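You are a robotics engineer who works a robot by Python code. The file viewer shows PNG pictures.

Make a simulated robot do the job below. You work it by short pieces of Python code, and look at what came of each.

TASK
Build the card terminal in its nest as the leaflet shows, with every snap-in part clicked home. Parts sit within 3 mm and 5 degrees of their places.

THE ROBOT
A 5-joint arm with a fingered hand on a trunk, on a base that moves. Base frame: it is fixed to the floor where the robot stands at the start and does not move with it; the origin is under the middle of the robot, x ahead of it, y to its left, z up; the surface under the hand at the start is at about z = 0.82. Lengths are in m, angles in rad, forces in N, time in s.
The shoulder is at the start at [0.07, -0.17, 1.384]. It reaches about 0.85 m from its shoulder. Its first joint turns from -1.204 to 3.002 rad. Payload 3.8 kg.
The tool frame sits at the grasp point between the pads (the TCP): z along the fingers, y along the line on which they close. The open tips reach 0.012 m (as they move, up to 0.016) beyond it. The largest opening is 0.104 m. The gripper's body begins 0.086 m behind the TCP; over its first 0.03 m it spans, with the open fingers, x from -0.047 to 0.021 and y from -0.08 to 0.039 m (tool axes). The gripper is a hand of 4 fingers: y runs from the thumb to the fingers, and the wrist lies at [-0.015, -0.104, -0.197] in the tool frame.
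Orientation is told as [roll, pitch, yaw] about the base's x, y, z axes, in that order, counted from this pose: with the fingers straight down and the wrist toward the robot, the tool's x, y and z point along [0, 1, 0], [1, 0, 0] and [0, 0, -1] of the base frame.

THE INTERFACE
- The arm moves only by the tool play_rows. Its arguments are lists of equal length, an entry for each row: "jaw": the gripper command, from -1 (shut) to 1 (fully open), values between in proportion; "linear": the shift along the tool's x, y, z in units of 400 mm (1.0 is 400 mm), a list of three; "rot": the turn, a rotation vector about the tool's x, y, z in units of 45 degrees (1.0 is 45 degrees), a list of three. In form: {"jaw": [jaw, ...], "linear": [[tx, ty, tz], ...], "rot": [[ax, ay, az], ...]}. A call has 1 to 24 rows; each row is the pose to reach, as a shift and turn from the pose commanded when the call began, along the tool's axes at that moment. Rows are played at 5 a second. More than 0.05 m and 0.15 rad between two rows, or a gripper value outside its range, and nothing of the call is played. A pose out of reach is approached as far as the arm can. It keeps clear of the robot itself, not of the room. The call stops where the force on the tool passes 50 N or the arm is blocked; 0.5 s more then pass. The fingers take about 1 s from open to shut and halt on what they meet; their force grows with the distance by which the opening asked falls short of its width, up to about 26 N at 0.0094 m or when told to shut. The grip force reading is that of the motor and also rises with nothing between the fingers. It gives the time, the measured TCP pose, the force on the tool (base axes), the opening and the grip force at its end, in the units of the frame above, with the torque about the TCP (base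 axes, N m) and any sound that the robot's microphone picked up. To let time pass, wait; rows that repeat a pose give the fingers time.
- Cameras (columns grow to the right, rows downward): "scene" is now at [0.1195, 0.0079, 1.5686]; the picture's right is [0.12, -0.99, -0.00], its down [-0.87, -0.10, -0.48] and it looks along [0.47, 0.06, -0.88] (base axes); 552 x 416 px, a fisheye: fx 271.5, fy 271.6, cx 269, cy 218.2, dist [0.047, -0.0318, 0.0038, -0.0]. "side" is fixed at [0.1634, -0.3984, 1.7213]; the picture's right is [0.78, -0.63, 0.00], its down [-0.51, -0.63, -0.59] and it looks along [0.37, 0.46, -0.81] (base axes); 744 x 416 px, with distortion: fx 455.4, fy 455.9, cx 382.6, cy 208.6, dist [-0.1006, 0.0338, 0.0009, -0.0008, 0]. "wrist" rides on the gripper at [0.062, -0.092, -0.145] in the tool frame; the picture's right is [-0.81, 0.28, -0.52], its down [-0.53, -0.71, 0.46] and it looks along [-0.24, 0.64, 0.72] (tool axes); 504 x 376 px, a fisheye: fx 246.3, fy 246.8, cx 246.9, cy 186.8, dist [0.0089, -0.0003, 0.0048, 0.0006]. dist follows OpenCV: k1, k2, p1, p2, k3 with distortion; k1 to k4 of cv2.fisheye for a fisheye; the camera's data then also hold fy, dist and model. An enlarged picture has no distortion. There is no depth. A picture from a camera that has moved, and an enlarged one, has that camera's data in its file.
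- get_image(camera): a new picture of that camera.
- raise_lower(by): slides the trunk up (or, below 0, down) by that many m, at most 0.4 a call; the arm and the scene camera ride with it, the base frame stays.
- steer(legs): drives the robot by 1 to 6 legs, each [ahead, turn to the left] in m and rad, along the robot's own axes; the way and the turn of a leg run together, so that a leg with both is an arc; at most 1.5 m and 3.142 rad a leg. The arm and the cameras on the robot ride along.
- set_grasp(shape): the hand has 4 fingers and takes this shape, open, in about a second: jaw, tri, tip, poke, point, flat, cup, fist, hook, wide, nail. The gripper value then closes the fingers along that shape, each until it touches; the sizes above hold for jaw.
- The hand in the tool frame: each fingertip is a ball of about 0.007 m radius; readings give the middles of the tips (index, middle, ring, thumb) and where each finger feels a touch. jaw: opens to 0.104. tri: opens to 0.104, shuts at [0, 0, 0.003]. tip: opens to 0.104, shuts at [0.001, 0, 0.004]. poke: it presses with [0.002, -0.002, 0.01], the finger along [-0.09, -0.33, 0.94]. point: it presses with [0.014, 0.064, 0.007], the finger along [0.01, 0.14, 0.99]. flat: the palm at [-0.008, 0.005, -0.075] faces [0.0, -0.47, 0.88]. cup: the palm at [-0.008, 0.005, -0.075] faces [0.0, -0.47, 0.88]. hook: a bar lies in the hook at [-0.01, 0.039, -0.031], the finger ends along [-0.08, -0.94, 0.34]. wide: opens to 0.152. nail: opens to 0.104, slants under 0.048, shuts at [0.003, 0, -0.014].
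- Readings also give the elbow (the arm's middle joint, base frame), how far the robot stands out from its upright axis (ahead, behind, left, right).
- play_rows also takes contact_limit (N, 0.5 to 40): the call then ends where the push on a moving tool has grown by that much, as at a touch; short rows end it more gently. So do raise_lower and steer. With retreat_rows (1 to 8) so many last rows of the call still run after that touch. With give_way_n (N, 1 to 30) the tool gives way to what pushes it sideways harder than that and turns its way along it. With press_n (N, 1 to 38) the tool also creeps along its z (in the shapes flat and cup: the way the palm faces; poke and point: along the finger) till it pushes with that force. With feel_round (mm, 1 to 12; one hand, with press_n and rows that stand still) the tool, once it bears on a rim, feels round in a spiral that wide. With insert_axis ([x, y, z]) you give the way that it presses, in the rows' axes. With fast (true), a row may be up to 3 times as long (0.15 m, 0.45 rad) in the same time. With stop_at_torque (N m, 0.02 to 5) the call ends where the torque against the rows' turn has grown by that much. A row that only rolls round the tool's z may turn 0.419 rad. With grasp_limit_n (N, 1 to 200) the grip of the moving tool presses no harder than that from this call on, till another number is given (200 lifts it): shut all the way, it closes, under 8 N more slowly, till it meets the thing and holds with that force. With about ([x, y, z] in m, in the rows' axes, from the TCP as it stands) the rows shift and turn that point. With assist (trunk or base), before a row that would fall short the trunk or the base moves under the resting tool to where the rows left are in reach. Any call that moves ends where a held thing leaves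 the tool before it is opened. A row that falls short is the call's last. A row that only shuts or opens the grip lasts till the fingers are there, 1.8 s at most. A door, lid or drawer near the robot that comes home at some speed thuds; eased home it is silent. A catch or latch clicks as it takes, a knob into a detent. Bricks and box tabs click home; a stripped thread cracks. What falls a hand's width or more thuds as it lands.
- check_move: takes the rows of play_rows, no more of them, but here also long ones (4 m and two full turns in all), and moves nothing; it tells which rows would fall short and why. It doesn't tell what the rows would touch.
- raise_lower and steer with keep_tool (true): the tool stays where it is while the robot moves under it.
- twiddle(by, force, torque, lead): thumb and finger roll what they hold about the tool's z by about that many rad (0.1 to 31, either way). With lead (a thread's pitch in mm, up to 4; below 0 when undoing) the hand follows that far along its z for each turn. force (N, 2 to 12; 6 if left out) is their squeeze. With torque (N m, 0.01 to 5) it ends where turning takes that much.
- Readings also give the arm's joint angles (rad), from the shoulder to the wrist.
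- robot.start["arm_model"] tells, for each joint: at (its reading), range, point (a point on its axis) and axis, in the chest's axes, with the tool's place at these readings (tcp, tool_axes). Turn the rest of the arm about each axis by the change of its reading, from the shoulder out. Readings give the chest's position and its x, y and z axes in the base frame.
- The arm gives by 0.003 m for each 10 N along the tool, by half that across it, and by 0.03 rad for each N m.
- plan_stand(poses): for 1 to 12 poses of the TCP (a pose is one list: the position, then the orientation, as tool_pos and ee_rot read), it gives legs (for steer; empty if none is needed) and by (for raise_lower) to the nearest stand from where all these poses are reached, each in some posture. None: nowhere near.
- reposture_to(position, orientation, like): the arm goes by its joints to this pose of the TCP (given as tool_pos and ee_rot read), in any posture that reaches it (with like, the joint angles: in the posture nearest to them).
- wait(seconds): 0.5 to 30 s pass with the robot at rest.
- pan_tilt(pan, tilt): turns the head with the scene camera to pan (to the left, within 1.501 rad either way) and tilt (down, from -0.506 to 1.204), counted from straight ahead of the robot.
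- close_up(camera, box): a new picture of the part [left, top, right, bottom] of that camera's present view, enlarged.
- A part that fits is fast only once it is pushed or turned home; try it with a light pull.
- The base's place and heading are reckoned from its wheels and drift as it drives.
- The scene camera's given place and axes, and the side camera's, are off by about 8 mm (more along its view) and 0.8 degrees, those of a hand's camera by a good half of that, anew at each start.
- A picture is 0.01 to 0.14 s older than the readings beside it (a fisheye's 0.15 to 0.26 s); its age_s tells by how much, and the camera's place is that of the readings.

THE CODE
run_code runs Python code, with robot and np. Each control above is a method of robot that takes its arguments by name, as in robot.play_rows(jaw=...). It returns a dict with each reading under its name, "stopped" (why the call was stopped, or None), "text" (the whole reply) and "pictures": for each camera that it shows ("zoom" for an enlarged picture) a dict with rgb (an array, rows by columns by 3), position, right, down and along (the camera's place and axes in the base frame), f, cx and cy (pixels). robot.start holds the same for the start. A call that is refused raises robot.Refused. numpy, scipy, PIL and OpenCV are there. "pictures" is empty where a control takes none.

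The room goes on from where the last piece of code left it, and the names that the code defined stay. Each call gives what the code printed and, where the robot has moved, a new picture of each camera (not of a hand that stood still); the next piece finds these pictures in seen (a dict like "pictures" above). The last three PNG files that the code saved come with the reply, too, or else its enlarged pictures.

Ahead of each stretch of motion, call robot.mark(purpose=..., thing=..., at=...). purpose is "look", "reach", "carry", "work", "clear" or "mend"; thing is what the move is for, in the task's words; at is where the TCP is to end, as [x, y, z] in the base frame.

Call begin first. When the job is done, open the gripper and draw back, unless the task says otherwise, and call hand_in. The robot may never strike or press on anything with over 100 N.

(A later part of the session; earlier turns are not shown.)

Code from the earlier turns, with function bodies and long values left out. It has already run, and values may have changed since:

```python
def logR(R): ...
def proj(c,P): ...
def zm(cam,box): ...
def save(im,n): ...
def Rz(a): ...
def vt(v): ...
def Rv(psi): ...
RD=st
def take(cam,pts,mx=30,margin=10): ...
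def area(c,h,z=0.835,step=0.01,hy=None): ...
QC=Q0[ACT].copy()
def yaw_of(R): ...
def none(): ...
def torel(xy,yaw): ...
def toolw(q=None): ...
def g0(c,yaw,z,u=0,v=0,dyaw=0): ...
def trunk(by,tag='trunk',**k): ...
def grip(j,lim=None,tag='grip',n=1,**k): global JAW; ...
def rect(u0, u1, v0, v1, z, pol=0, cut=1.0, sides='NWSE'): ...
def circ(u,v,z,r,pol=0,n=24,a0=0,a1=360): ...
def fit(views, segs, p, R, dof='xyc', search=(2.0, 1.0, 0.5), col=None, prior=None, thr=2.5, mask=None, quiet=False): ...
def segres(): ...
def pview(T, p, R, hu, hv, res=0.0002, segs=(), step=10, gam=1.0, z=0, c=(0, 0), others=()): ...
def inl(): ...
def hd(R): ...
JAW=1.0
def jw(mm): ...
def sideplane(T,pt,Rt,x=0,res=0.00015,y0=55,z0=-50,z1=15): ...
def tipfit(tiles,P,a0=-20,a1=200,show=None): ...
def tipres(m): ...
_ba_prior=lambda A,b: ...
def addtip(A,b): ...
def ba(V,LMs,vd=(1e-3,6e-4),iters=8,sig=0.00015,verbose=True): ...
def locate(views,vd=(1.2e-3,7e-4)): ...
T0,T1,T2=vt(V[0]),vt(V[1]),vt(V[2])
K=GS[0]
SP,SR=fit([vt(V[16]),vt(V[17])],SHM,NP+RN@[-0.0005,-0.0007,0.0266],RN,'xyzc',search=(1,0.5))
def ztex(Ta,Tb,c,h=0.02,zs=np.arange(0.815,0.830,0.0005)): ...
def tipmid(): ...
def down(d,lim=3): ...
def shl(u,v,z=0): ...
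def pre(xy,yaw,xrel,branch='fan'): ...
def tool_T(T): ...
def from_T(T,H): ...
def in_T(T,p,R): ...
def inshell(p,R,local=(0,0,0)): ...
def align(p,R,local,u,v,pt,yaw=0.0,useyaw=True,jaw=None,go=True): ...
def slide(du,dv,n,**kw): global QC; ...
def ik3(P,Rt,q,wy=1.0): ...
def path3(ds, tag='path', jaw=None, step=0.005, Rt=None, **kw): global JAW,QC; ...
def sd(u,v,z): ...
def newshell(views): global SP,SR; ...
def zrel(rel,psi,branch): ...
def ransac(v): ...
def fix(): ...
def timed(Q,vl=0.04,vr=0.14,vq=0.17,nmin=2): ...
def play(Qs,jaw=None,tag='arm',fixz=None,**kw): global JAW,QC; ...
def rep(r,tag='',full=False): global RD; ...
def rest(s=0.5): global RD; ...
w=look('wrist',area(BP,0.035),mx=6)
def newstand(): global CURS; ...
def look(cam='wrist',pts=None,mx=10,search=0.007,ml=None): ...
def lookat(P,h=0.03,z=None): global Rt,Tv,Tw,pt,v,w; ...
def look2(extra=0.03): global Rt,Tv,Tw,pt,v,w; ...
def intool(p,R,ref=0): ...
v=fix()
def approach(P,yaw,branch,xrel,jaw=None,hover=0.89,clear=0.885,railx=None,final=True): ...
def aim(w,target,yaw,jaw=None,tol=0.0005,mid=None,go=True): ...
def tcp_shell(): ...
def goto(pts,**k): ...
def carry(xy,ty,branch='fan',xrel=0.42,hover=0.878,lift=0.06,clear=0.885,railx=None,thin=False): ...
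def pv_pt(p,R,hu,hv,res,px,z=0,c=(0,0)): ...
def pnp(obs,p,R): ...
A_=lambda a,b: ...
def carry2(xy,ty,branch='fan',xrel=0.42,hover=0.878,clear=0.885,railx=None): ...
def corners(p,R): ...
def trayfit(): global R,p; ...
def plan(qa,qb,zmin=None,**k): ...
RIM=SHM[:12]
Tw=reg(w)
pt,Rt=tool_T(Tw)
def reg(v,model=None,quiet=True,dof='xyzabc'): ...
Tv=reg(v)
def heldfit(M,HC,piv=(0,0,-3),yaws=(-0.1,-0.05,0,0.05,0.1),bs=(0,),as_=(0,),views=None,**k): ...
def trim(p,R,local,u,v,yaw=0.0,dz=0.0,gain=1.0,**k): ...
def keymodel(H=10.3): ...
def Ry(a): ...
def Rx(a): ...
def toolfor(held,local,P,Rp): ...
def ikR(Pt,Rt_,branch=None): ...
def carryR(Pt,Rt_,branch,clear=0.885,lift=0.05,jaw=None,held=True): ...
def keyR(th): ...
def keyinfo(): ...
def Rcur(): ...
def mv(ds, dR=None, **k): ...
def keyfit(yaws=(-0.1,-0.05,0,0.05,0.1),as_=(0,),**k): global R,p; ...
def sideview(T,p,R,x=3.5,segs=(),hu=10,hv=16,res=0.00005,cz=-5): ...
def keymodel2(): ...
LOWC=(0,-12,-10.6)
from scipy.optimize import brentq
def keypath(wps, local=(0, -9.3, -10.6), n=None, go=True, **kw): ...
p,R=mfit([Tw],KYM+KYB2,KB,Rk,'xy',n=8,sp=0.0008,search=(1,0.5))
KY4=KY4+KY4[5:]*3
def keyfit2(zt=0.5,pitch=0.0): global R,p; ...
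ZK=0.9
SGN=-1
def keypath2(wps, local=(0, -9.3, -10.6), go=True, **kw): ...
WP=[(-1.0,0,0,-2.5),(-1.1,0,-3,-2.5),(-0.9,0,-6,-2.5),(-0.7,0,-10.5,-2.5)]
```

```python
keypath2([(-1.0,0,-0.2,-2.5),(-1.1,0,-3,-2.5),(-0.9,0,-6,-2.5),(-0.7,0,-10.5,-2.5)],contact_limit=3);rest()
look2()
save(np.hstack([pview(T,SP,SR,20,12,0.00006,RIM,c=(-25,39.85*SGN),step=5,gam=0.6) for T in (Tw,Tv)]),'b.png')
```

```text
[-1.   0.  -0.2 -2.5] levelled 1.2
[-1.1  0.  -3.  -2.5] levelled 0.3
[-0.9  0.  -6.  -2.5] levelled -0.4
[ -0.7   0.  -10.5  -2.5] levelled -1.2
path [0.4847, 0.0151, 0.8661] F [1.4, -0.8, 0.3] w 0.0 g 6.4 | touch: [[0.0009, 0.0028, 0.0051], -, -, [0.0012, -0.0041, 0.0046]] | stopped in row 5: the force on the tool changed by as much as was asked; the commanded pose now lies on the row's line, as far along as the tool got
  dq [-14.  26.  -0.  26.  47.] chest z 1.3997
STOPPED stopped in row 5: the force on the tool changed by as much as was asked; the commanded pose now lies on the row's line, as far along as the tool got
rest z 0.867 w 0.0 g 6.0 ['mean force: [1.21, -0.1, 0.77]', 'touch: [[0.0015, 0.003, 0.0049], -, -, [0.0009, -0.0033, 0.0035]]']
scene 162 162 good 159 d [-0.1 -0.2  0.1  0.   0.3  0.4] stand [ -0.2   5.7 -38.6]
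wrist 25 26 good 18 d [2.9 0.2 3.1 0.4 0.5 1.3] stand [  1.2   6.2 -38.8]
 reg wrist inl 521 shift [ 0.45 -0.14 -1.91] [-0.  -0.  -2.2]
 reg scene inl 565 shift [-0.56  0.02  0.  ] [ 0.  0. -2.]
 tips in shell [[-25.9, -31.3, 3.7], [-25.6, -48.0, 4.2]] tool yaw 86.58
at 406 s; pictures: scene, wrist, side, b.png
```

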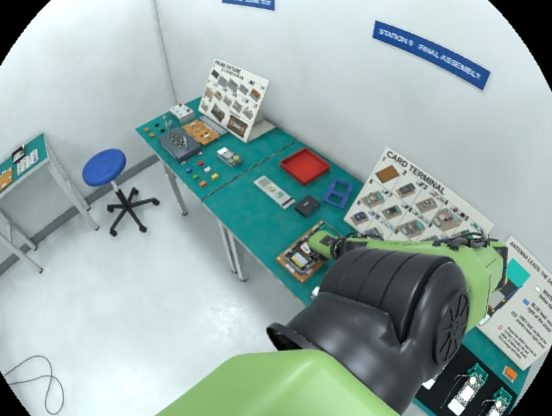

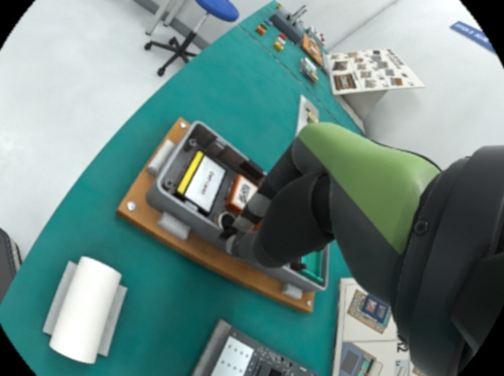

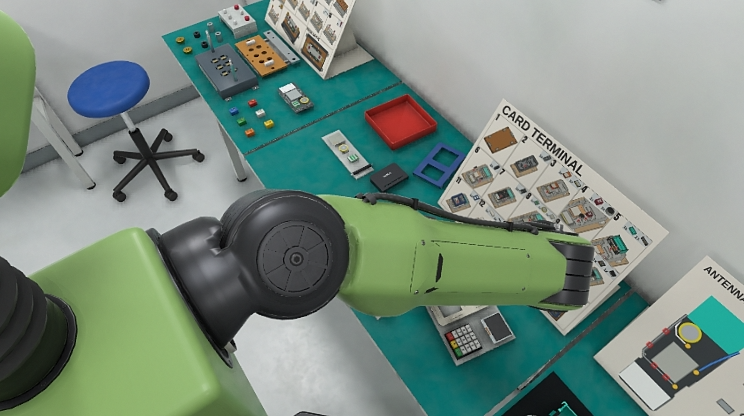

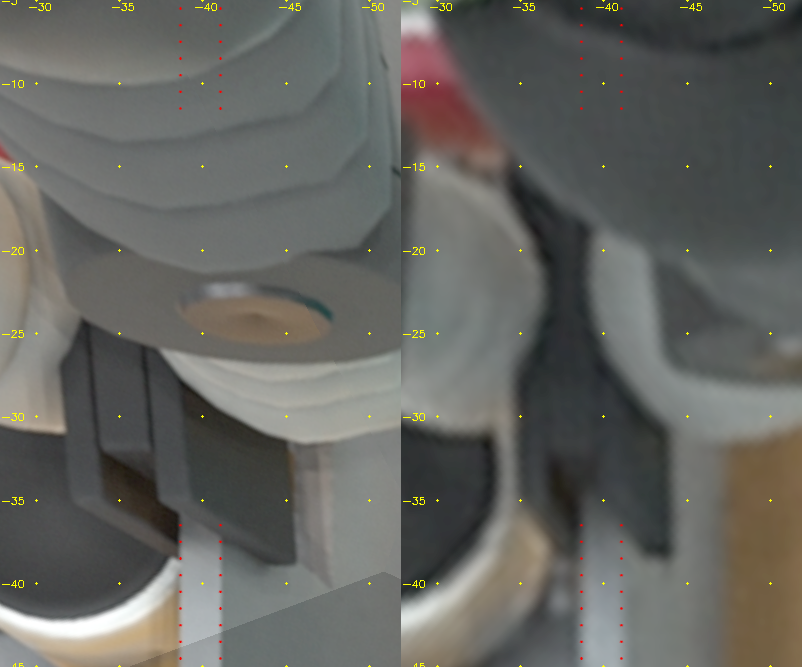

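```python
def keyfit3(pitches=(-8,-6,-4,-2,0),zt=0.9):
    global p,R
    out=[]
    for pi in pitches:
        best=(-1,)
        for yw in (-2,0,2,4,6):
          for dx in (0.3,1.0,1.7,2.4):
            R0_=Rt@np.array([[0,-1,0],[-1,0,0],[0,0,-1.]])@Rz(np.radians(yw));R1=R0_@Rx(np.radians(pi));c=np.array([0,-0.6,-3])/1000
            p1=pt+Rt@np.array([dx,-0.4,zt])/1000+R0_@c-R1@c
            q=fit([Tw],KY4,p1,R1,'xybc',search=(0.8,0.6,0.4),prior=dict(b=0.02),quiet=True)
            if inl()>best[0]: best=(inl(),)+q
        p,R=best[1:];print(pi,best[0],end='');keyinfo();out.append(best)
    return out
o=keyfit3()
save(np.vstack([np.hstack([pview(Tw,b[1],b[2],16,25,0.00008,KY4,step=5,gam=0.6),sideview(Tw,b[1],b[2])]) for b in (o[0],o[2],o[4])]),'a.png')
```

```text
-8 40 key yaw 3.2 pitch 0.4 roll(+v side up) 1.4 low [-38.57 -38.1   -3.41] high [-14.35 -36.75  -3.33] top [-26.65 -37.7    7.28]
-6 44 key yaw 10.5 pitch 2.5 roll(+v side up) 0.5 low [-37.48 -40.16  -3.73] high [-13.66 -35.75  -2.78] top [-26.13 -38.16   7.37]
-4 56 key yaw 9.5 pitch 4.5 roll(+v side up) 0.4 low [-37.69 -40.15  -4.16] high [-13.84 -36.16  -2.36] top [-26.7  -38.38   7.35]
-2 59 key yaw 7.5 pitch 6.5 roll(+v side up) 0.4 low [-37.05 -39.56  -4.52] high [-13.15 -36.42  -1.89] top [-26.4  -38.23   7.36]
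0 53 key yaw 6.3 pitch 8.5 roll(+v side up) 0.3 low [-36.59 -39.34  -4.84] high [-12.73 -36.68  -1.37] top [-26.34 -38.25   7.41]
at 406 s; pictures: a.png
```

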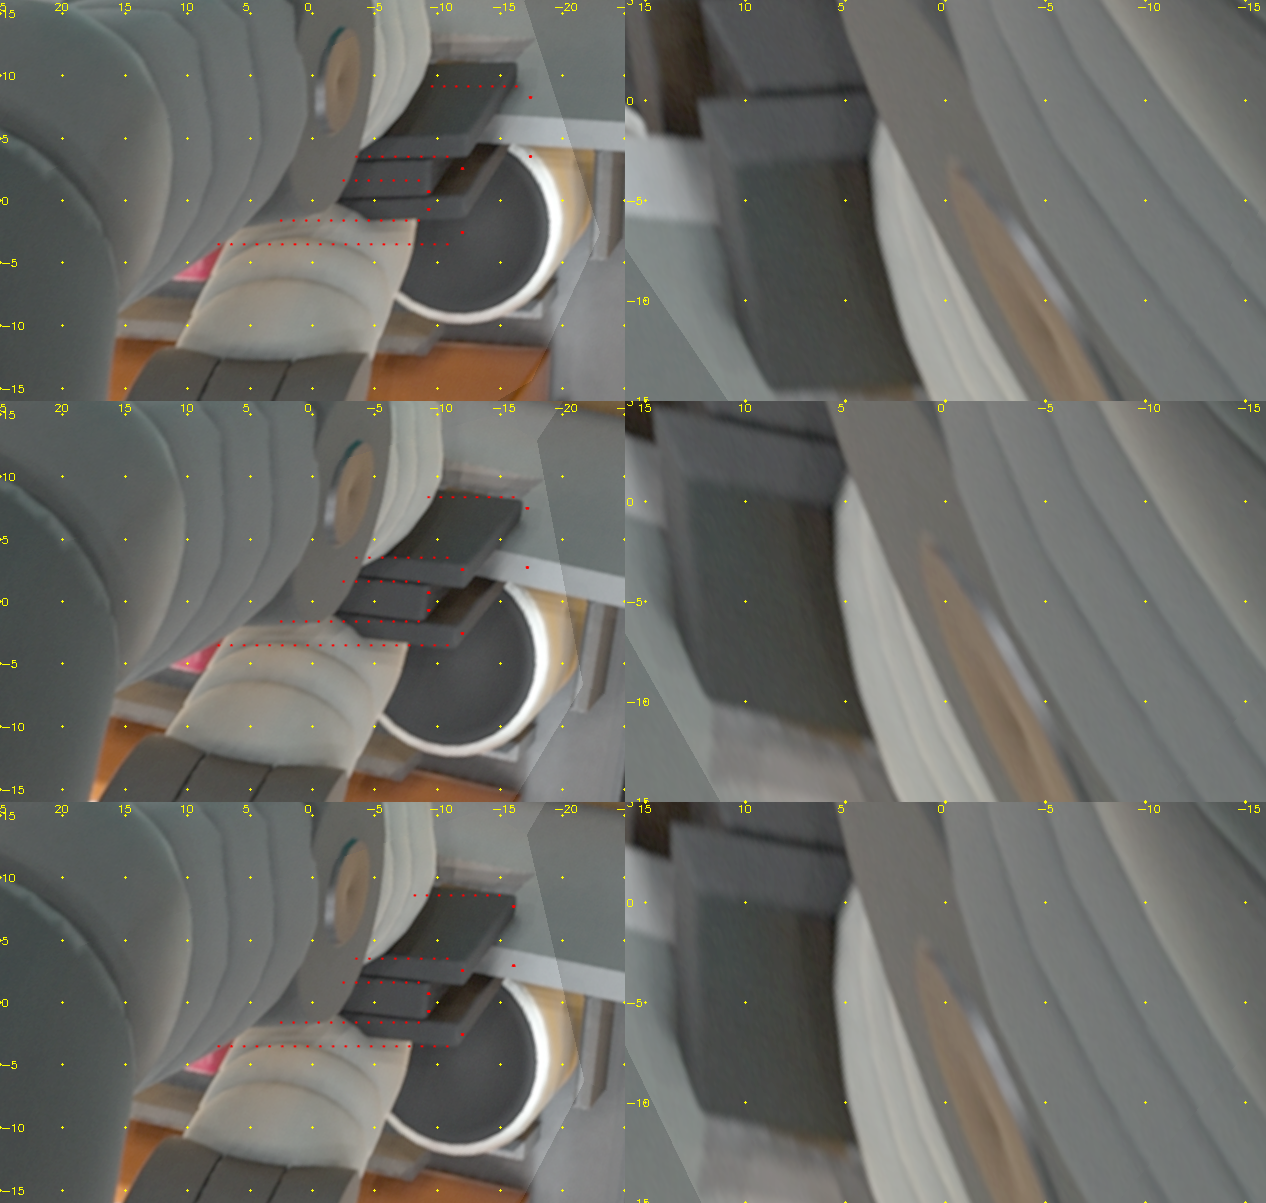

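```python
Pw,Rw=toolw()
def dzfor(ro,pi,ya,d=(0,0,0)):
    D=SR@Rz(np.radians(ya))@Rx(np.radians(ro))@Ry(np.radians(pi))@SR.T;q=ikR(Pw+sd(*d),D@Rw);return (toolw(q)[0][2]-Pw[2])*1000,q
for pi in (0,2,4,6):
    print(pi,[round(dzfor(ro,pi,1.5)[0],1) for ro in (-6,-4,-2,0,2,4,6)])
print(QC,np.degrees(SR.T@logR(Rw@Rv(yaw_of(Rw)).T)))
none()
```

```text
0 [np.float64(47.1), np.float64(36.5), np.float64(21.9), np.float64(2.9), np.float64(-20.2), np.float64(-46.0), np.float64(-72.3)]
2 [np.float64(45.3), np.float64(36.5), np.float64(24.6), np.float64(9.5), np.float64(-8.6), np.float64(-29.0), np.float64(-50.5)]
4 [np.float64(43.7), np.float64(36.2), np.float64(26.2), np.float64(13.8), np.float64(-0.9), np.float64(-17.5), np.float64(-35.3)]
6 [np.float64(42.3), np.float64(35.7), np.float64(27.2), np.float64(16.7), np.float64(4.5), np.float64(-9.4), np.float64(-24.2)]
[-0.785  0.956  1.841 -0.459  0.915] [ 1.3649 -8.1308 -0.1389]
at 406 s; pictures: none, as the robot has not moved
```

```python
def keypath(wps,local=(0,-9.3,-10.6),go=True,**kw):
    Pw,Rw=toolw();W=Pw+Rw@(Rt.T@(p+R@(np.array(local)*K/1000)-pt));Qs=[];prev=np.zeros(5)
    for wp in wps:
        wp=np.array(wp,float);m=max(1,int(np.ceil(max(np.abs(wp-prev)[:3].max()/1.2,np.abs(wp-prev)[3]/2.0,np.abs(wp-prev)[4]/0.8))))
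        for i in range(m):
            a=prev+(wp-prev)*(i+1)/m
            def sol(ro):
                D=SR@Rz(np.radians(a[4]))@Rx(np.radians(ro))@Ry(-np.radians(a[3]))@SR.T;P=W+sd(*a[:3])+D@(Pw-W);q=ikR(P,D@Rw);return q,toolw(q)[0][2]-P[2]
            roll=brentq(lambda x:sol(x)[1],-5,7);Qs.append(sol(roll)[0])
        prev=wp;print(wp,'roll %.1f'%roll)
    print(len(Qs),np.abs(np.diff(np.vstack([QC,Qs]),axis=0)).max())
    if go: return play(Qs,None,'path',**kw)
R=SR@Rz(np.radians(-1.5))@Ry(-np.radians(10.4))@Rz(-np.pi/2);p=shl(-36.5,-39.75,-4.3)-R@(np.array(LOWC)*K/1000);keyinfo();intool(p,R,np.pi)
robot.mark(purpose='work',thing='side key',at=(toolw()[0]-[0,0,0.008]).tolist())
keypath([(-0.2,0,1.7,-5.5,0.3),(-0.2,0,1.0,-6.5,2.6),(-0.2,0,-0.5,-7.5,1.5),(-0.1,0,-2.5,-8,1.5)],contact_limit=3.5);rest()
look2()
save(np.hstack([pview(T,SP,SR,20,12,0.00006,RIM,c=(-25,39.85*SGN),step=5,gam=0.6) for T in (Tw,Tv)]),'b.png')
```

```text
key yaw -1.5 pitch 10.4 roll(+v side up) -0.0 low [-36.5  -39.75  -4.3 ] high [-12.64 -40.37  -0.02] top [-26.61 -40.01   8.29]
 in tool [ 1.76 -1.98 -0.06] yaw 1.92 slope u,v 0.1 10.4 tips [[2.3, 6.7, 4.8], [0.8, -10.1, 4.0]]
[-0.2  0.   1.7 -5.5  0.3] roll 2.0
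[-0.2  0.   1.  -6.5  2.6] roll 3.2
[-0.2  0.  -0.5 -7.5  1.5] roll 3.5
[-0.1  0.  -2.5 -8.   1.5] roll 4.0
10 0.05086436720284793
path [0.4854, 0.0145, 0.862] F [0.2, -0.5, 0.0] w 0.0 g 6.2 | touch: [[0.0009, 0.0027, 0.0056], -, -, [0.0002, -0.004, 0.0038]]
  dq [-3.  2.  6. -9. -1.] chest z 1.3997
rest z 0.8621 w 0.0 g 5.3 ['mean force: [0.1, -0.42, -0.19]', 'touch: [[0.0009, 0.0024, 0.0055], -, -, [0.0006, -0.004, 0.0041]]']
scene 156 153 good 152 d [-0.  -0.1  0.   0.   0.3  0.4] stand [ -0.4   5.9 -38.6]
wrist 19 18 good 13 d [ 0.1 -1.5  1.7  0.2  0.3  1. ] stand [  0.3   6.4 -38.6]
 reg wrist inl 517 shift [-0.3   0.08 -0.76] [ 0.1  0.1 -4.8]
 reg scene inl 576 shift [-0.57 -0.11  0.01] [ 0.   0.  -1.4]
 tips in shell [[-25.2, -32.1, 1.3], [-24.3, -48.8, 0.6]] tool yaw 87.97
at 408 s; pictures: scene, wrist, side, b.png
```

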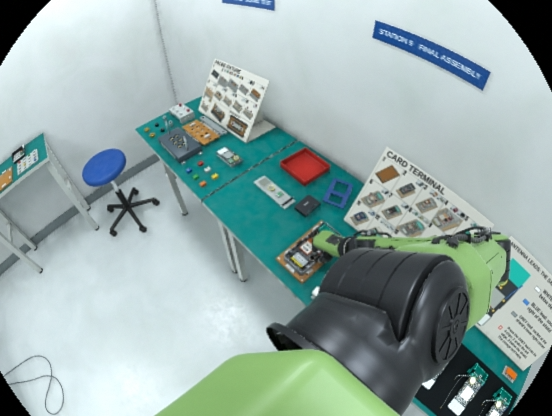

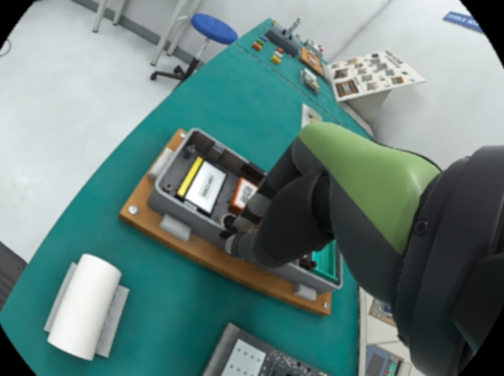

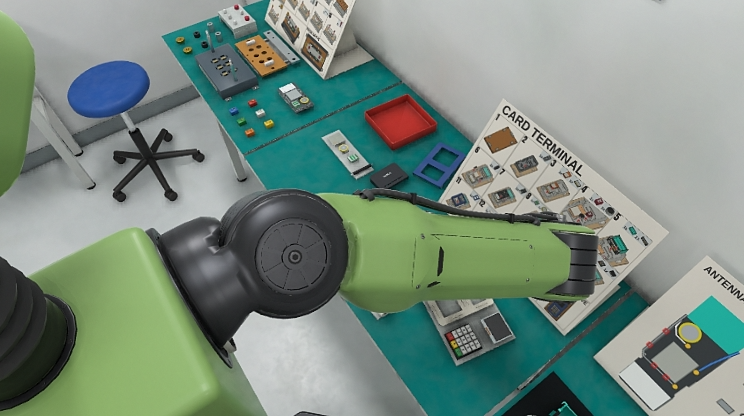

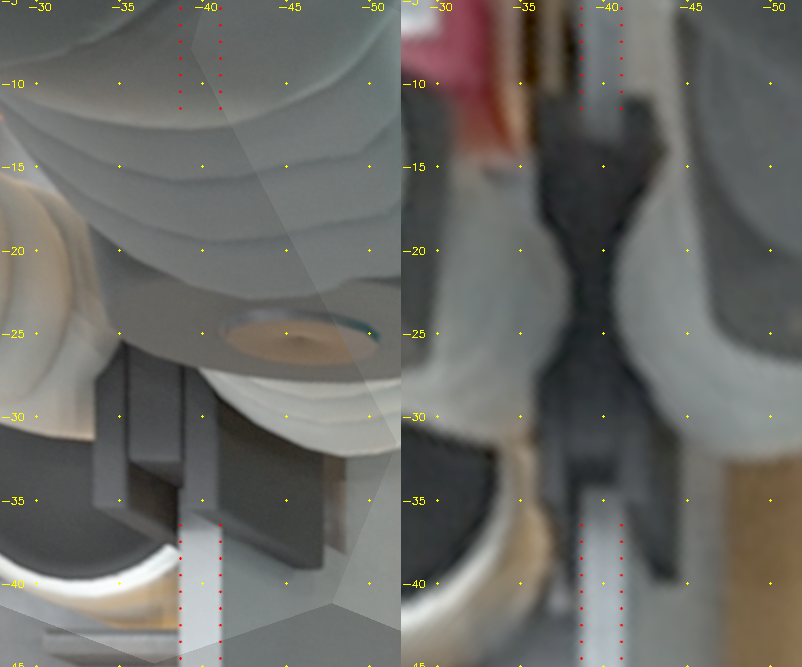

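```python
down(0.008,4)
robot.mark(purpose='clear',thing='side key',at=(toolw()[0]+[0,0,0.03]).tolist())
grip(jw(10),n=1);rest()
look2()
save(np.hstack([pview(T,SP,SR,20,12,0.00006,RIM,c=(-25,39.85*SGN),step=5,gam=0.6) for T in (Tw,Tv)]),'b.png')
```

```text
trunk [0.486, 0.0156, 0.8576] F [0.7, -0.3, 0.6] w 0.0 g 6.4 | touch: [[0.0014, 0.0031, 0.0053], -, -, [0.0008, -0.0035, 0.0037]] | stopped: contact
  chest z 1.3963 moved -0.0034 dq [  2.  -8.  -1.  -6. -12.]
grip [0.4861, 0.0153, 0.8576] F [-0.1, -0.1, -0.4] w 0.0118 g 0.0 | mean force: [0.16, 0.38, 0.29]
  tips [[1.0, 12.6, 3.9], [-7.7, -4.3, -47.9], [-25.0, -7.5, -56.2], [1.0, -14.4, 3.0]]
rest z 0.8576 w 0.0119 g 0.1 ['mean force: [0.11, -0.5, 0.02]']
scene 159 159 good 156 d [ 0.3  0.  -0.   0.   0.5  0.7] stand [ -0.5   5.6 -38.3]
wrist 21 21 good 16 d [-0.6 -1.1  1.   0.5 -0.4 -0.1] stand [ -0.2   6.  -38.5]
 reg wrist inl 442 shift [-0.19 -0.5  -0.05] [-0.   0.1 -4.1]
 reg scene inl 617 shift [-0.43  0.19 -0.01] [ 0.1  0.1 -1.7]
 tips in shell [[-23.5, -25.8, -2.9], [-24.4, -52.6, -4.5]] tool yaw 87.93
at 412 s; pictures: scene, wrist, side, b.png
```

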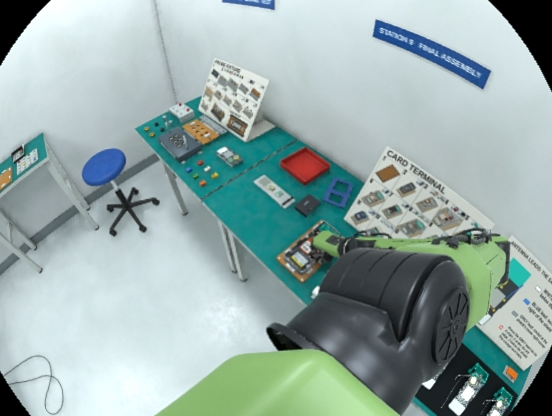

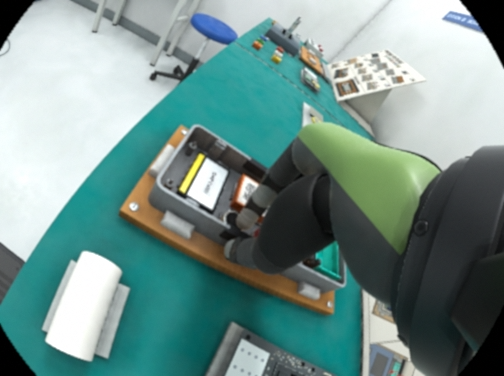

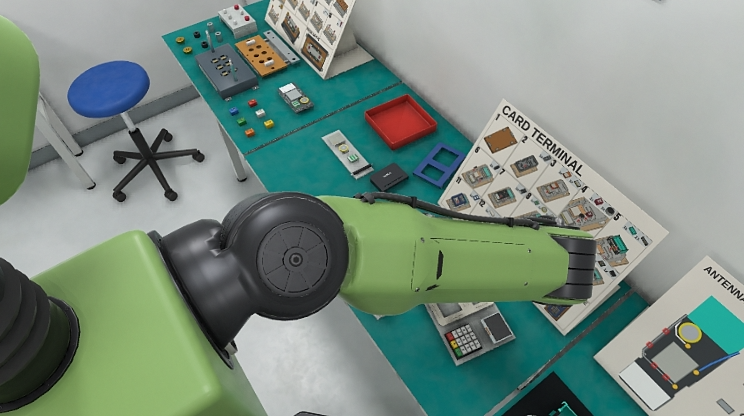

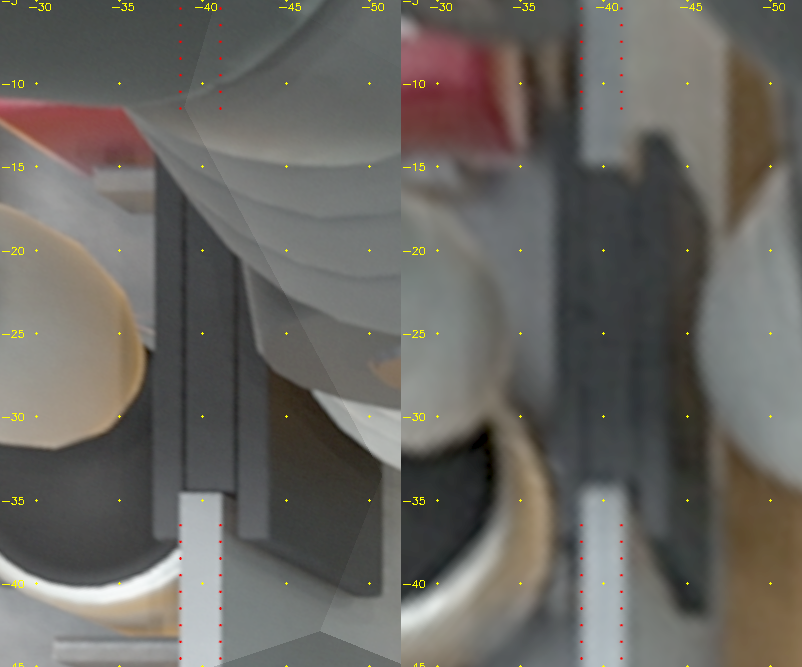

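```python
BDP,y_=g0((0.565,-0.100),-14,0.8368,-1.8,-3.2,-1.1);BDR=Rz(y_);print(BDP,np.degrees(y_))
ww=look('wrist',area(BDP,0.07,hy=0.045,z=BDP[2]),mx=10,ml=3);Tb=vt(ww)
save(np.hstack([pview(T,BDP,BDR,70,36,0.00013,gam=0.7) for T in (T0,T1,Tb)]),'a.png')
```

```text
[ 0.567  -0.1043  0.835 ] -14.978605766144934
wrist 19 20 good 17 d [-0.6  0.2  0.1  0.2  0.   0.3] stand [  0.    6.1 -38.8]
at 412 s; pictures: a.png
```

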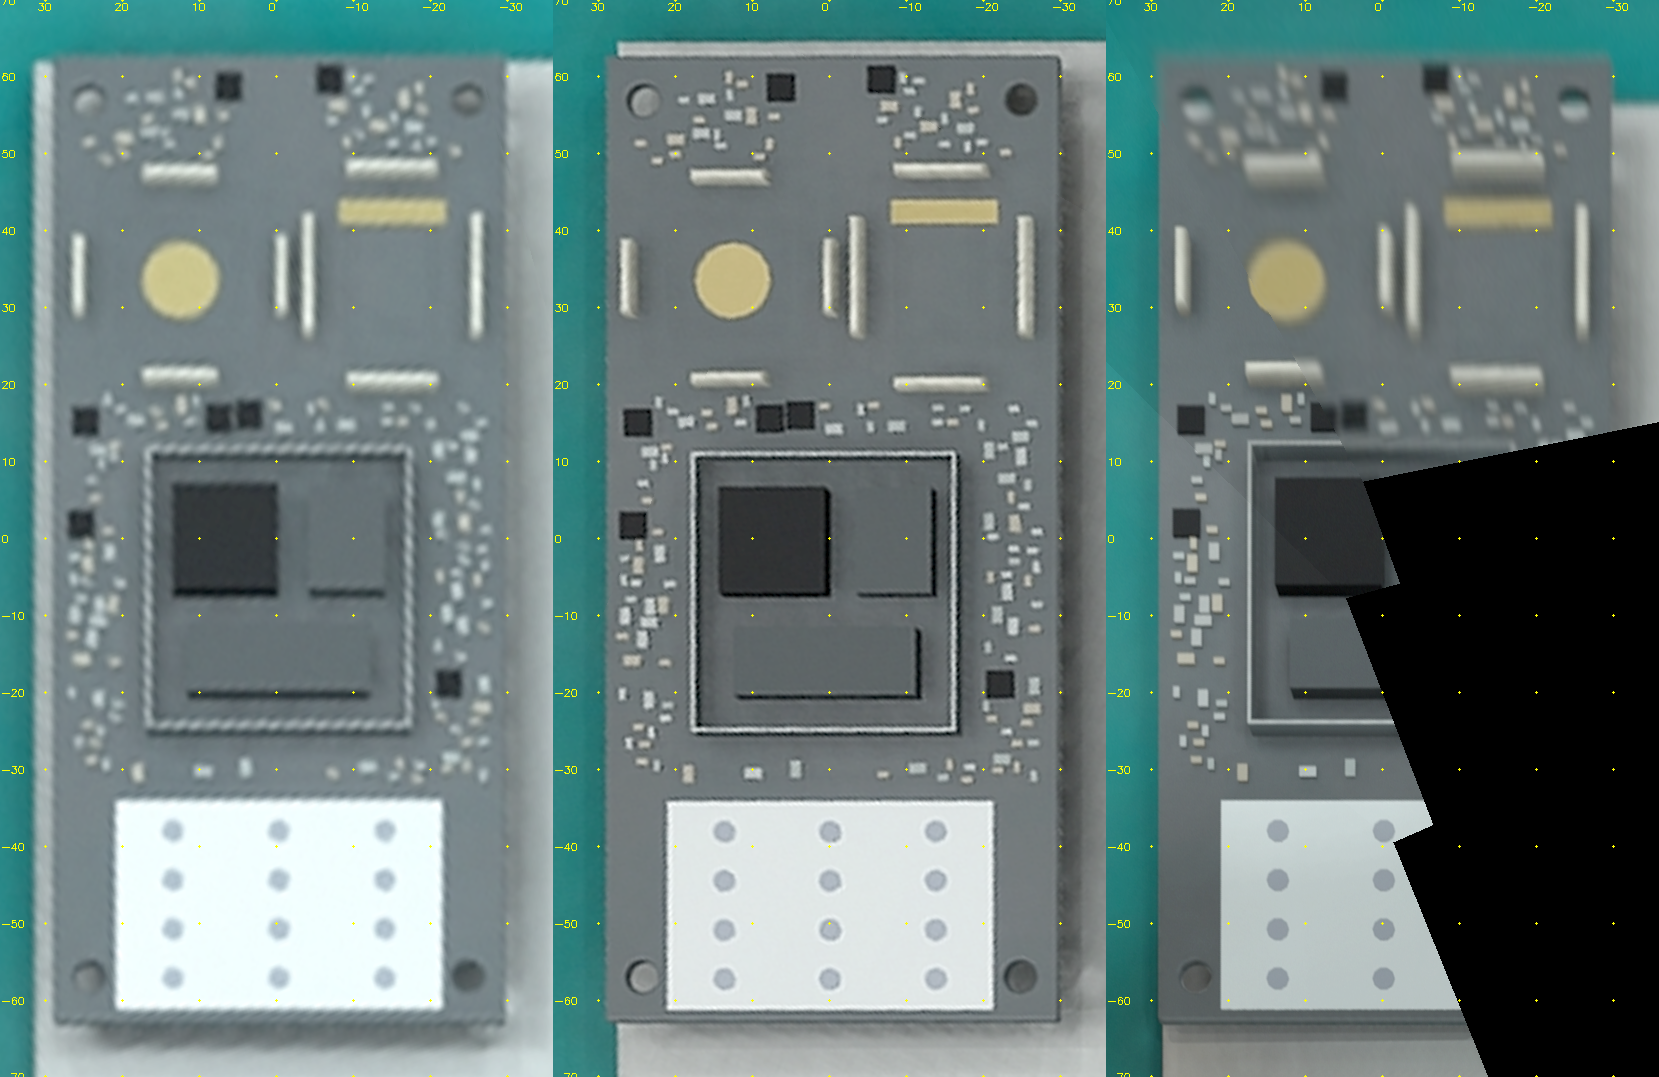

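```python
BDM=rect(-61.2,-34,-21.2,21.2,0.1,1,0.5)+circ(33.7,12.5,0,5,1,12)+rect(40.8,44,-21.8,-8,0,1,0.4)+rect(-63,63,-29,29,0,0,1)
for a in (1,-1):
    for b in (1,-1): BDM+=circ(57*a,24.5*b,0,2.1,0,8)
BDP,BDR=fit([T0,T1,Tb],BDM,BDP,BDR,'xyzc',search=(1,0.5));print(BDP,np.degrees(hd(BDR)))
segres() if 0 else None
FC=BDP+BDR@np.array([-6.7,0,0])*K/1000
print(torel(FC,0),torel(shl(-36.8,0),0))
for xr in (0.26,0.28,0.30,0.33,0.36,0.40):
    try: print(xr,end=' ');pre(FC[:2],hd(BDR)+np.pi,xr)
    except Exception as e: print('fail')
for xr in (0.40,0.42,0.44,0.46):
    try: print(xr,end=' ');pre(shl(-36.8,0)[:2],hd(SR)+np.pi,xr)
    except Exception as e: print('fail')
save(np.hstack([pview(T,BDP,BDR,70,36,0.00015,BDM,gam=0.7) for T in (T0,T1,Tb)]),'a.png')
```

```text
fit inl 1086/1740 moved mm/mrad [-0.13 -0.01  0.03  0.    0.    2.19] sd [0.04 0.03 0.07 0.58]
[ 0.5669 -0.1042  0.835 ] -14.853378304631462
(array([ 0.1776, -0.5083]), np.float64(-1.5207336200467578)) (array([ 0.3174, -0.4159]), np.float64(-1.5207336200467578))
0.26 lat -0.508 [-1.2547  1.7874  1.2579  0.9601  0.5288] tcp z 0.9538006357813664 (np.float64(0.1180422094081774), array([ 0.5312, -0.464 ]), np.float64(-0.10277376007036865))
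0.28 lat -0.508 [-1.2293  1.8199  1.2443  0.9795  0.5696] tcp z 0.9651293070341824 (np.float64(0.11640842673043524), array([ 0.6029, -0.4836]), np.float64(-0.07739694695699817))
0.3 lat -0.508 [-1.2031  1.8528  1.2284  1.0024  0.6111] tcp z 0.9779730772640202 (np.float64(0.11439094927617054), array([ 0.6831, -0.5077]), np.float64(-0.05117632871594524))
0.33 lat -0.508 [-1.1617  1.9029  1.1993  1.0439  0.6749] tcp z 1.0005301946831997 (np.float64(0.11042302922977937), array([ 0.8261, -0.5554]), np.float64(-0.009826763362624336))
0.36 lat -0.508 [-1.1171  1.9546  1.1627  1.0962  0.7414] tcp z 1.0279641331583136 (np.float64(0.10484540782054452), array([ 1.012 , -0.6245]), np.float64(0.03483053613577414))
0.4 lat -0.508 [-1.0493  2.0278  1.0972  1.1894  0.8372] tcp z 1.0753926014751467 (np.float64(0.09309618075234531), array([ 1.3977, -0.7859]), np.float64(0.10260395620131835))
0.4 lat -0.416 [-1.0624  2.141   1.3993  0.9683  0.7489] tcp z 1.0433775919870232 (np.float64(0.11164140163737181), array([ 1.2405, -0.1144]), np.float64(0.08953739804921002))
0.42 lat -0.416 [-1.0185  2.1759  1.3634  1.0286  0.7993] tcp z 1.0704518487813328 (np.float64(0.10492890879305608), array([ 1.481 , -0.1293]), np.float64(0.13343209127251887))
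0.44 lat -0.416 [-0.9681  2.2129  1.3206  1.1007  0.8545] tcp z 1.1034321932511943 (np.float64(0.09490711552226587), array([ 1.8469, -0.1513]), np.float64(0.18380536536998293))
0.46 lat -0.416 [-0.9062  2.2541  1.2663  1.1932  0.9184] tcp z 1.146358664107865 (np.float64(0.07856903670157296), array([ 2.5356, -0.1913]), np.float64(0.24576438039953907))
at 412 s; pictures: a.png
```

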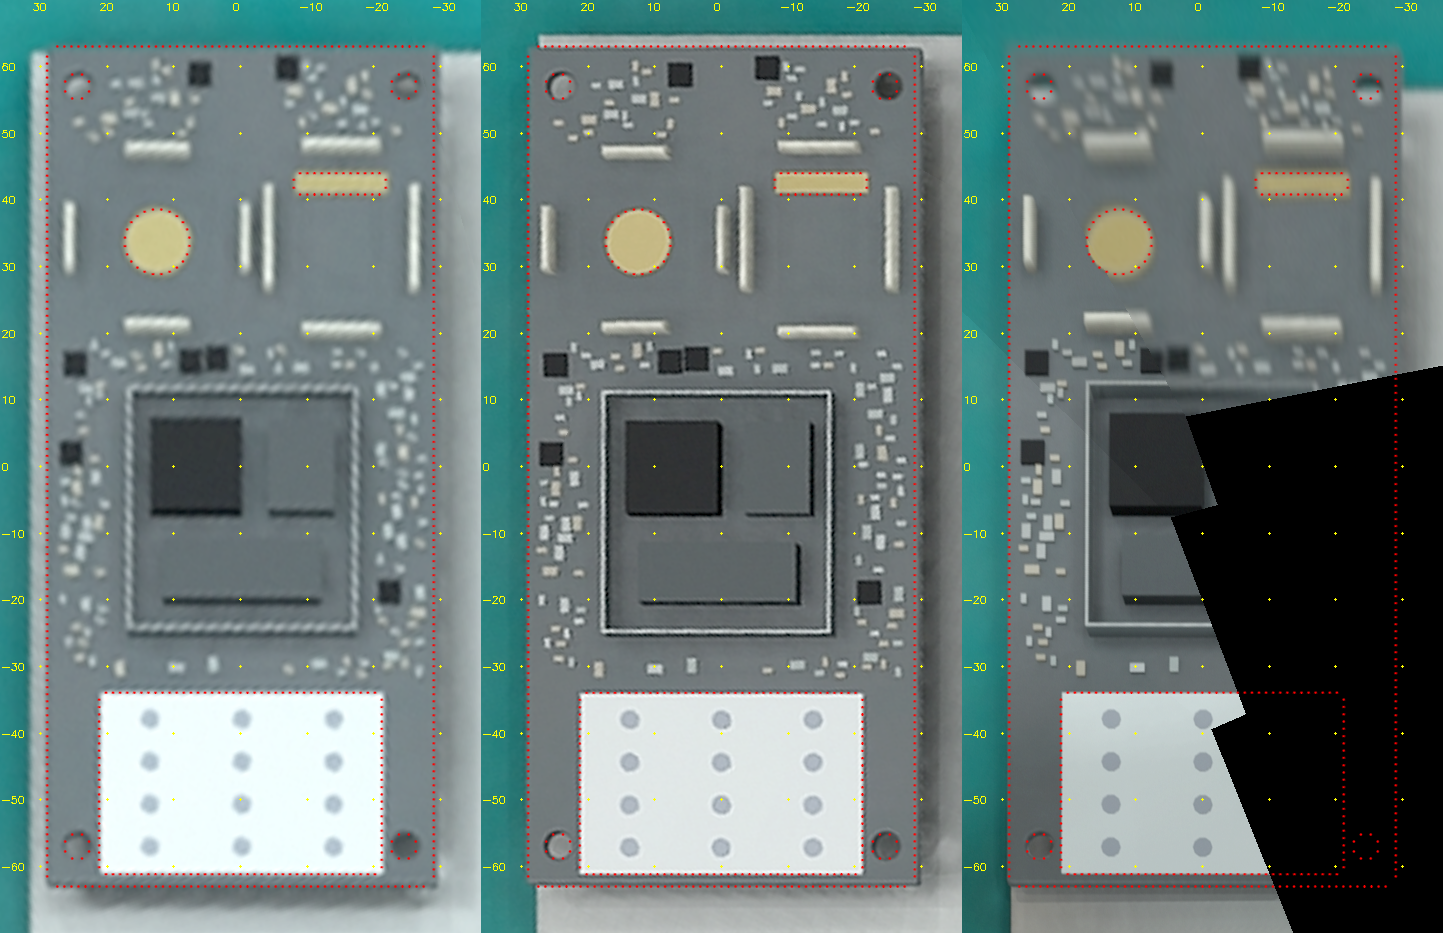

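```python
robot.mark(purpose='reach',thing='main board',at=[FC[0],FC[1],0.835])
trunk(0.04)
def shape(s):
    global JAW
    r=rep(robot.set_grasp(shape=s),'shape');JAW=1.0;print(np.round(np.array(r['fingertips'])*1000,1).tolist());return r
shape('nail')
approach(FC[:2],hd(BDR)+np.pi,'fan',0.40,jaw=jw(42),hover=0.866,clear=0.885)
print(np.round(np.array(RD['fingertips'])*1000,1).tolist())
lookat(FC,0.06)
p,R=fit([Tw,Tv],BDM,BDP,BDR,'xyc',search=(1.5,1,0.5));intool(p,R,np.pi)
save(zm('wrist',[190,150,330,290])['rgb'],'a.png')
uv=proj(v['raw'],np.array([RD['tool_pos']]))[0];save(zm('scene',[uv[0]-22,uv[1]-26,uv[0]+22,uv[1]+18])['rgb'],'b.png')
```

```text
trunk [0.4868, 0.0142, 0.8979] F [-0.6, 1.2, -0.6] w 0.0119 g 0.0 
  chest z 1.4354 moved 0.0392 dq [ 0.  0. -2.  2.  0.]
shape [0.487, 0.0149, 0.8975] F [1.2, 0.5, -0.2] w 0.0912 g 0.0 
[[-0.3, 57.3, 2.3], [-7.4, -4.0, -46.8], [-25.0, -7.5, -56.2], [0.2, -58.9, 2.0]]
drive -0.222 turn 0.000 lat 0.001
steer [0.4838, -0.2109, 0.8971] F [-0.7, 0.8, 0.8] w 0.0975 g 0.1 
  odo [0.0491, -0.4843, 1.559] chest [0.0509, -0.4852, 1.4345] q [-0.812, 0.986, 0.0, 1.731, 0.0, -0.199, 1.018]
rest z 0.897 w 0.0975 g 0.0 ['mean force: [0.11, 0.04, -0.06]']
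fix 256 241 250 good 246 stand [  0.6  12.1 -39. ] chest [ 0.0315 -0.4775  1.4341] heading 87.0
13 rows; min [ 0.2554 -0.5086 -0.5376] max [ 0.402  -0.4351 -0.3177] tilt 3.9
goal rel [ 0.402  -0.5086] psi 78.1 [-1.0462  2.0323  1.0914  1.1975  0.8408] z 1.116 zmin 0.897 slope [ 1.4272 -0.8011]
arm [0.5653, -0.0929, 1.117] F [-0.5, 0.7, 0.4] w 0.0412 g 0.0 
  dq [ 2. -2. -2.  6. -3.] chest z 1.4337
trunk [0.5647, -0.092, 0.8677] F [-0.3, -0.3, 0.0] w 0.0426 g 0.1 
  chest z 1.1873 moved -0.2464 dq [ 1. -2.  5. -7. -3.]
rest z 0.8673 w 0.0426 g 0.0 ['mean force: [-0.12, 0.1, 0.13]']
[[1.1, 27.7, -13.4], [-8.8, -3.4, -47.3], [-25.4, -6.8, -55.0], [1.3, -29.2, -14.6]]
scene 127 132 good 125 d [ 1.2  0.7 -0.5 -0.  -0.2 -0.2] stand [ -0.2  11.9 -38.8]
wrist 24 24 good 19 d [ 0.2 -0.7 -0.8 -0.3 -0.4 -0.8] stand [ -0.1  11.2 -38.9]
fit inl 598/1160 moved mm/mrad [ 0.16 -0.39  0.    0.    0.   -4.63] sd [0.03 0.03 0.62]
 in tool [ 0.01 -7.75 33.76] yaw -0.25 slope u,v 0.0 0.0 tips [[1.1, 27.7, -13.4], [1.3, -29.2, -14.6]]
at 435 s; pictures: scene, wrist, side, a.png, b.png
```

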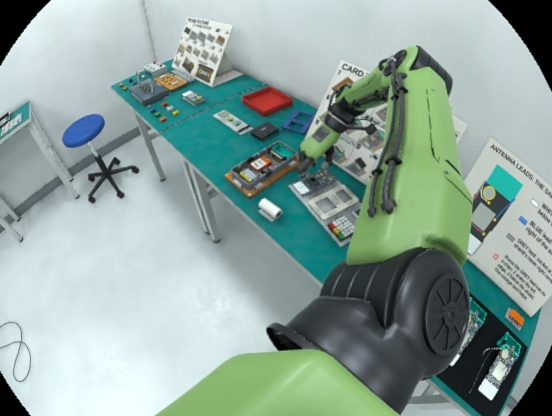

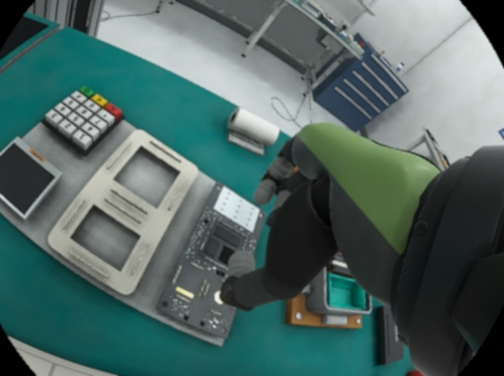

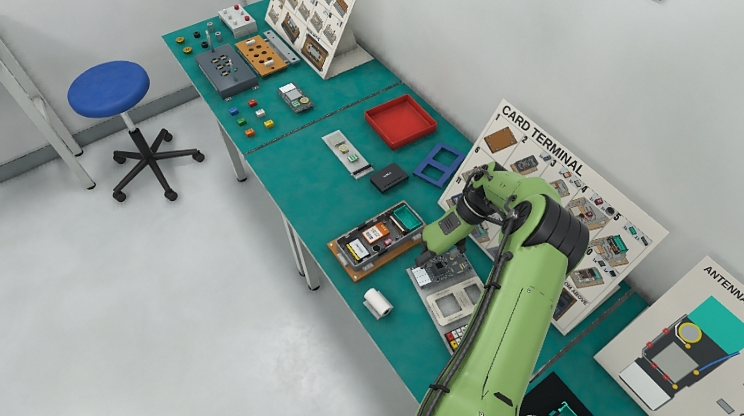

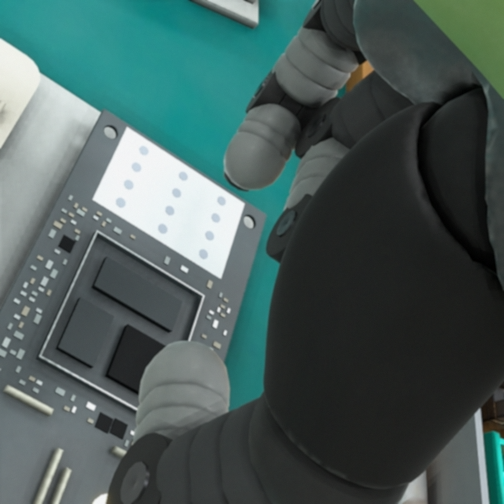

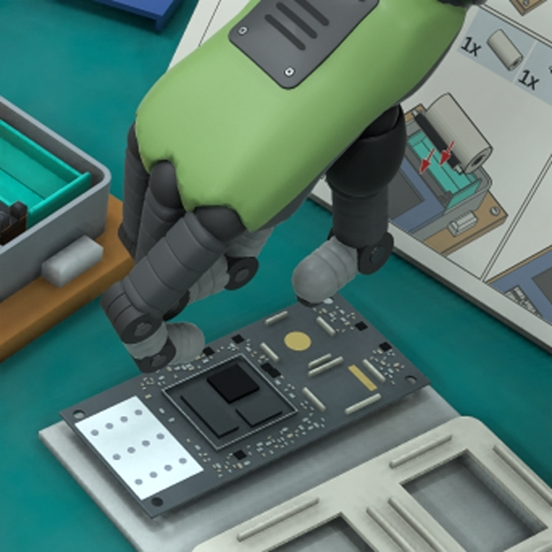

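```python
def tipviews(h=14):
    tp=np.array(RD['fingertips'])[[0,3]];W=pt+tp@Rt.T
    a=np.vstack([W,W+[0,0,-0.008],W+[0,0,0.008]])
    Ts=[vt(take_(c,a)) for c in ('wrist','scene')]
    out=[]
    for T in Ts:
        row=[]
        for i in range(2):
            Rs_=np.stack([-Rt[:,2],Rt[:,1],np.cross(-Rt[:,2],Rt[:,1])],1)
            row.append(pview(T,W[i],Rs_,h,h+4,0.00006,circ(0,0,0,7,0,12),step=5,gam=0.6))
        out.append(np.hstack(row))
    print([np.round(Rt.T@(T[0]['position']-W[0]),3) for T in Ts])
    return np.vstack(out)
def take_(c,a):
    x=take(c,a,mx=3);y=w if c=='wrist' else v;x['d']=y['d'];x['stand']=y['stand'];return x
save(tipviews(),'a.png')
```

```text
[array([ 0.059, -0.118, -0.132]), array([ 0.385,  0.346, -0.511])]
at 435 s; pictures: a.png
```

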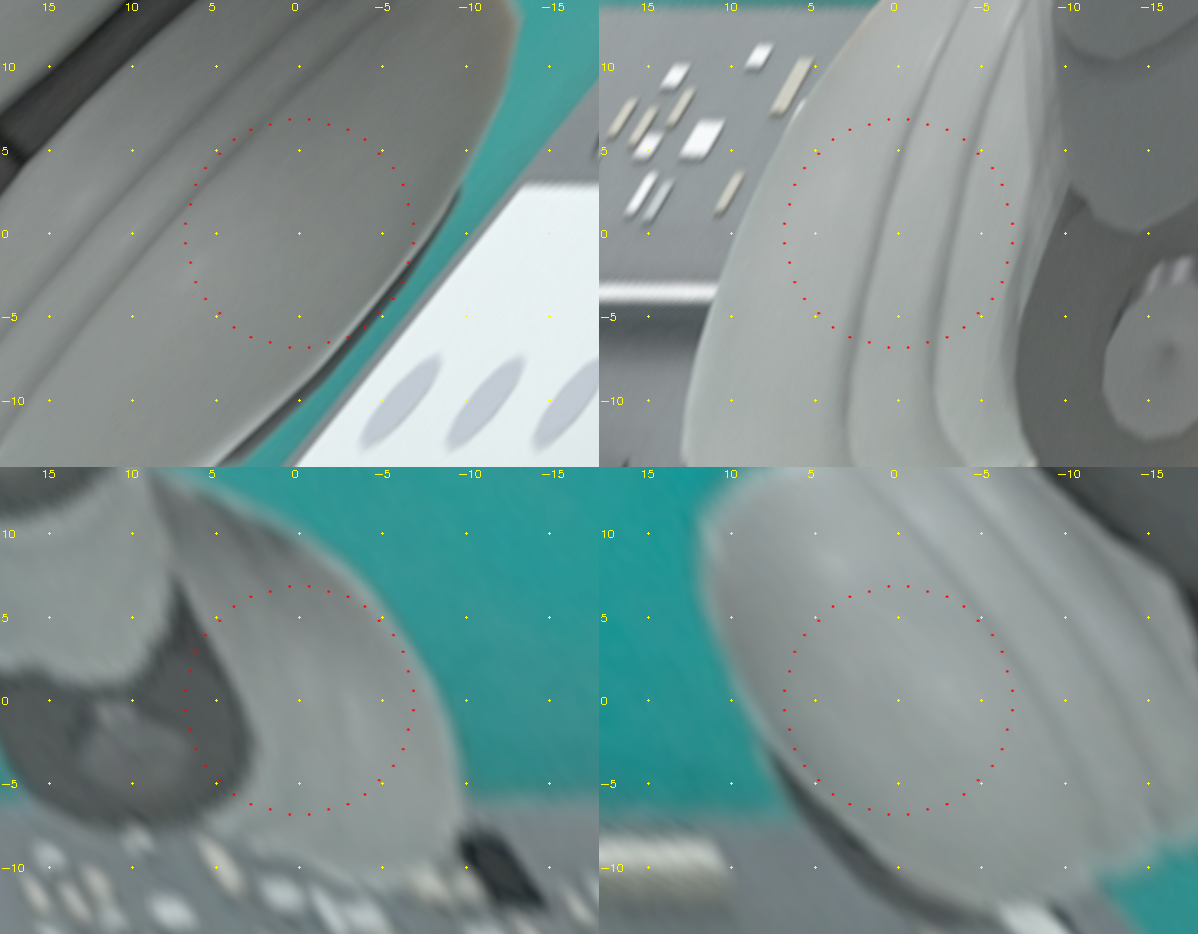

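```python
FCn=p+R@np.array([-6.7,0.3,0])*K/1000
z=aim(w,FCn,hd(R)+np.pi,jaw=jw(36),tol=0);print(z,np.round(np.array(RD['fingertips'])*1000,1).tolist())
down(z-FCn[2]-0.0075+0.002,2.5);rest()
p_old=p.copy();lookat(FC,0.06)
p,R=fit([Tw,Tv],BDM,p,R,'xyzabc',search=(1.5,1,0.5));intool(p,R,np.pi)
def tipsin(p,R): print(' tips in part',np.round((pt+np.array(RD['fingertips'])[[0,3]]@Rt.T-p)@R/K*1000,1).tolist())
tipsin(p,R)
save(zm('wrist',[190,150,330,290])['rgb'],'a.png')
save(np.hstack([pview(T,p,R,35,25,0.0001,c=(-6.7,0),gam=0.7) for T in (Tw,Tv)]),'b.png')
```

```text
nudge [0.72 1.6 ] yaw -0.25 dz 2.53
nudge [0.5662, -0.0894, 0.8706] F [-1.4, -0.1, -0.7] w 0.0391 g 2.8 
  dq [ 4. -1. -7.  9. -3.]
0.8852820117113336 [[2.5, 25.3, -14.8], [-9.2, -3.7, -47.6], [-24.3, -7.1, -56.9], [2.1, -27.8, -15.0]]
trunk [0.565, -0.0891, 0.8262] F [-0.3, -0.8, 0.6] w 0.0362 g 0.0 | touch: [[0.0051, 0.0212, -0.007], -, -, -] | stopped: contact
  chest z 1.1407 moved -0.0428 dq [ 2. -1. -5.  8. -5.]
rest z 0.8263 w 0.0362 g 0.0 ['mean force: [0.16, -0.23, 1.04]', 'touch: [[0.0046, 0.022, -0.007], -, -, -]']
scene 121 125 good 111 d [ 1.4  0.4 -0.3 -0.  -0.4 -0.6] stand [ -0.3  11.4 -38.6]
wrist 18 18 good 14 d [ 0.2 -0.3  0.2  1.  -0.4 -1.5] stand [  0.2  11.5 -38.6]
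fit inl 487/1160 moved mm/mrad [-0.09 -0.11  0.09  5.12 -2.32  2.25] sd [0.04 0.03 0.05 1.93 0.96 0.72]
 in tool [ 2.1  -6.82 -6.9 ] yaw -0.17 slope u,v 0.1 0.3 tips [[2.5, 25.3, -14.8], [0.8, -25.7, -14.9]]
 tips in part [[-31.8, -0.5, 8.0], [18.8, 1.4, 7.8]]
at 440 s; pictures: scene, wrist, side, a.png, b.png
```

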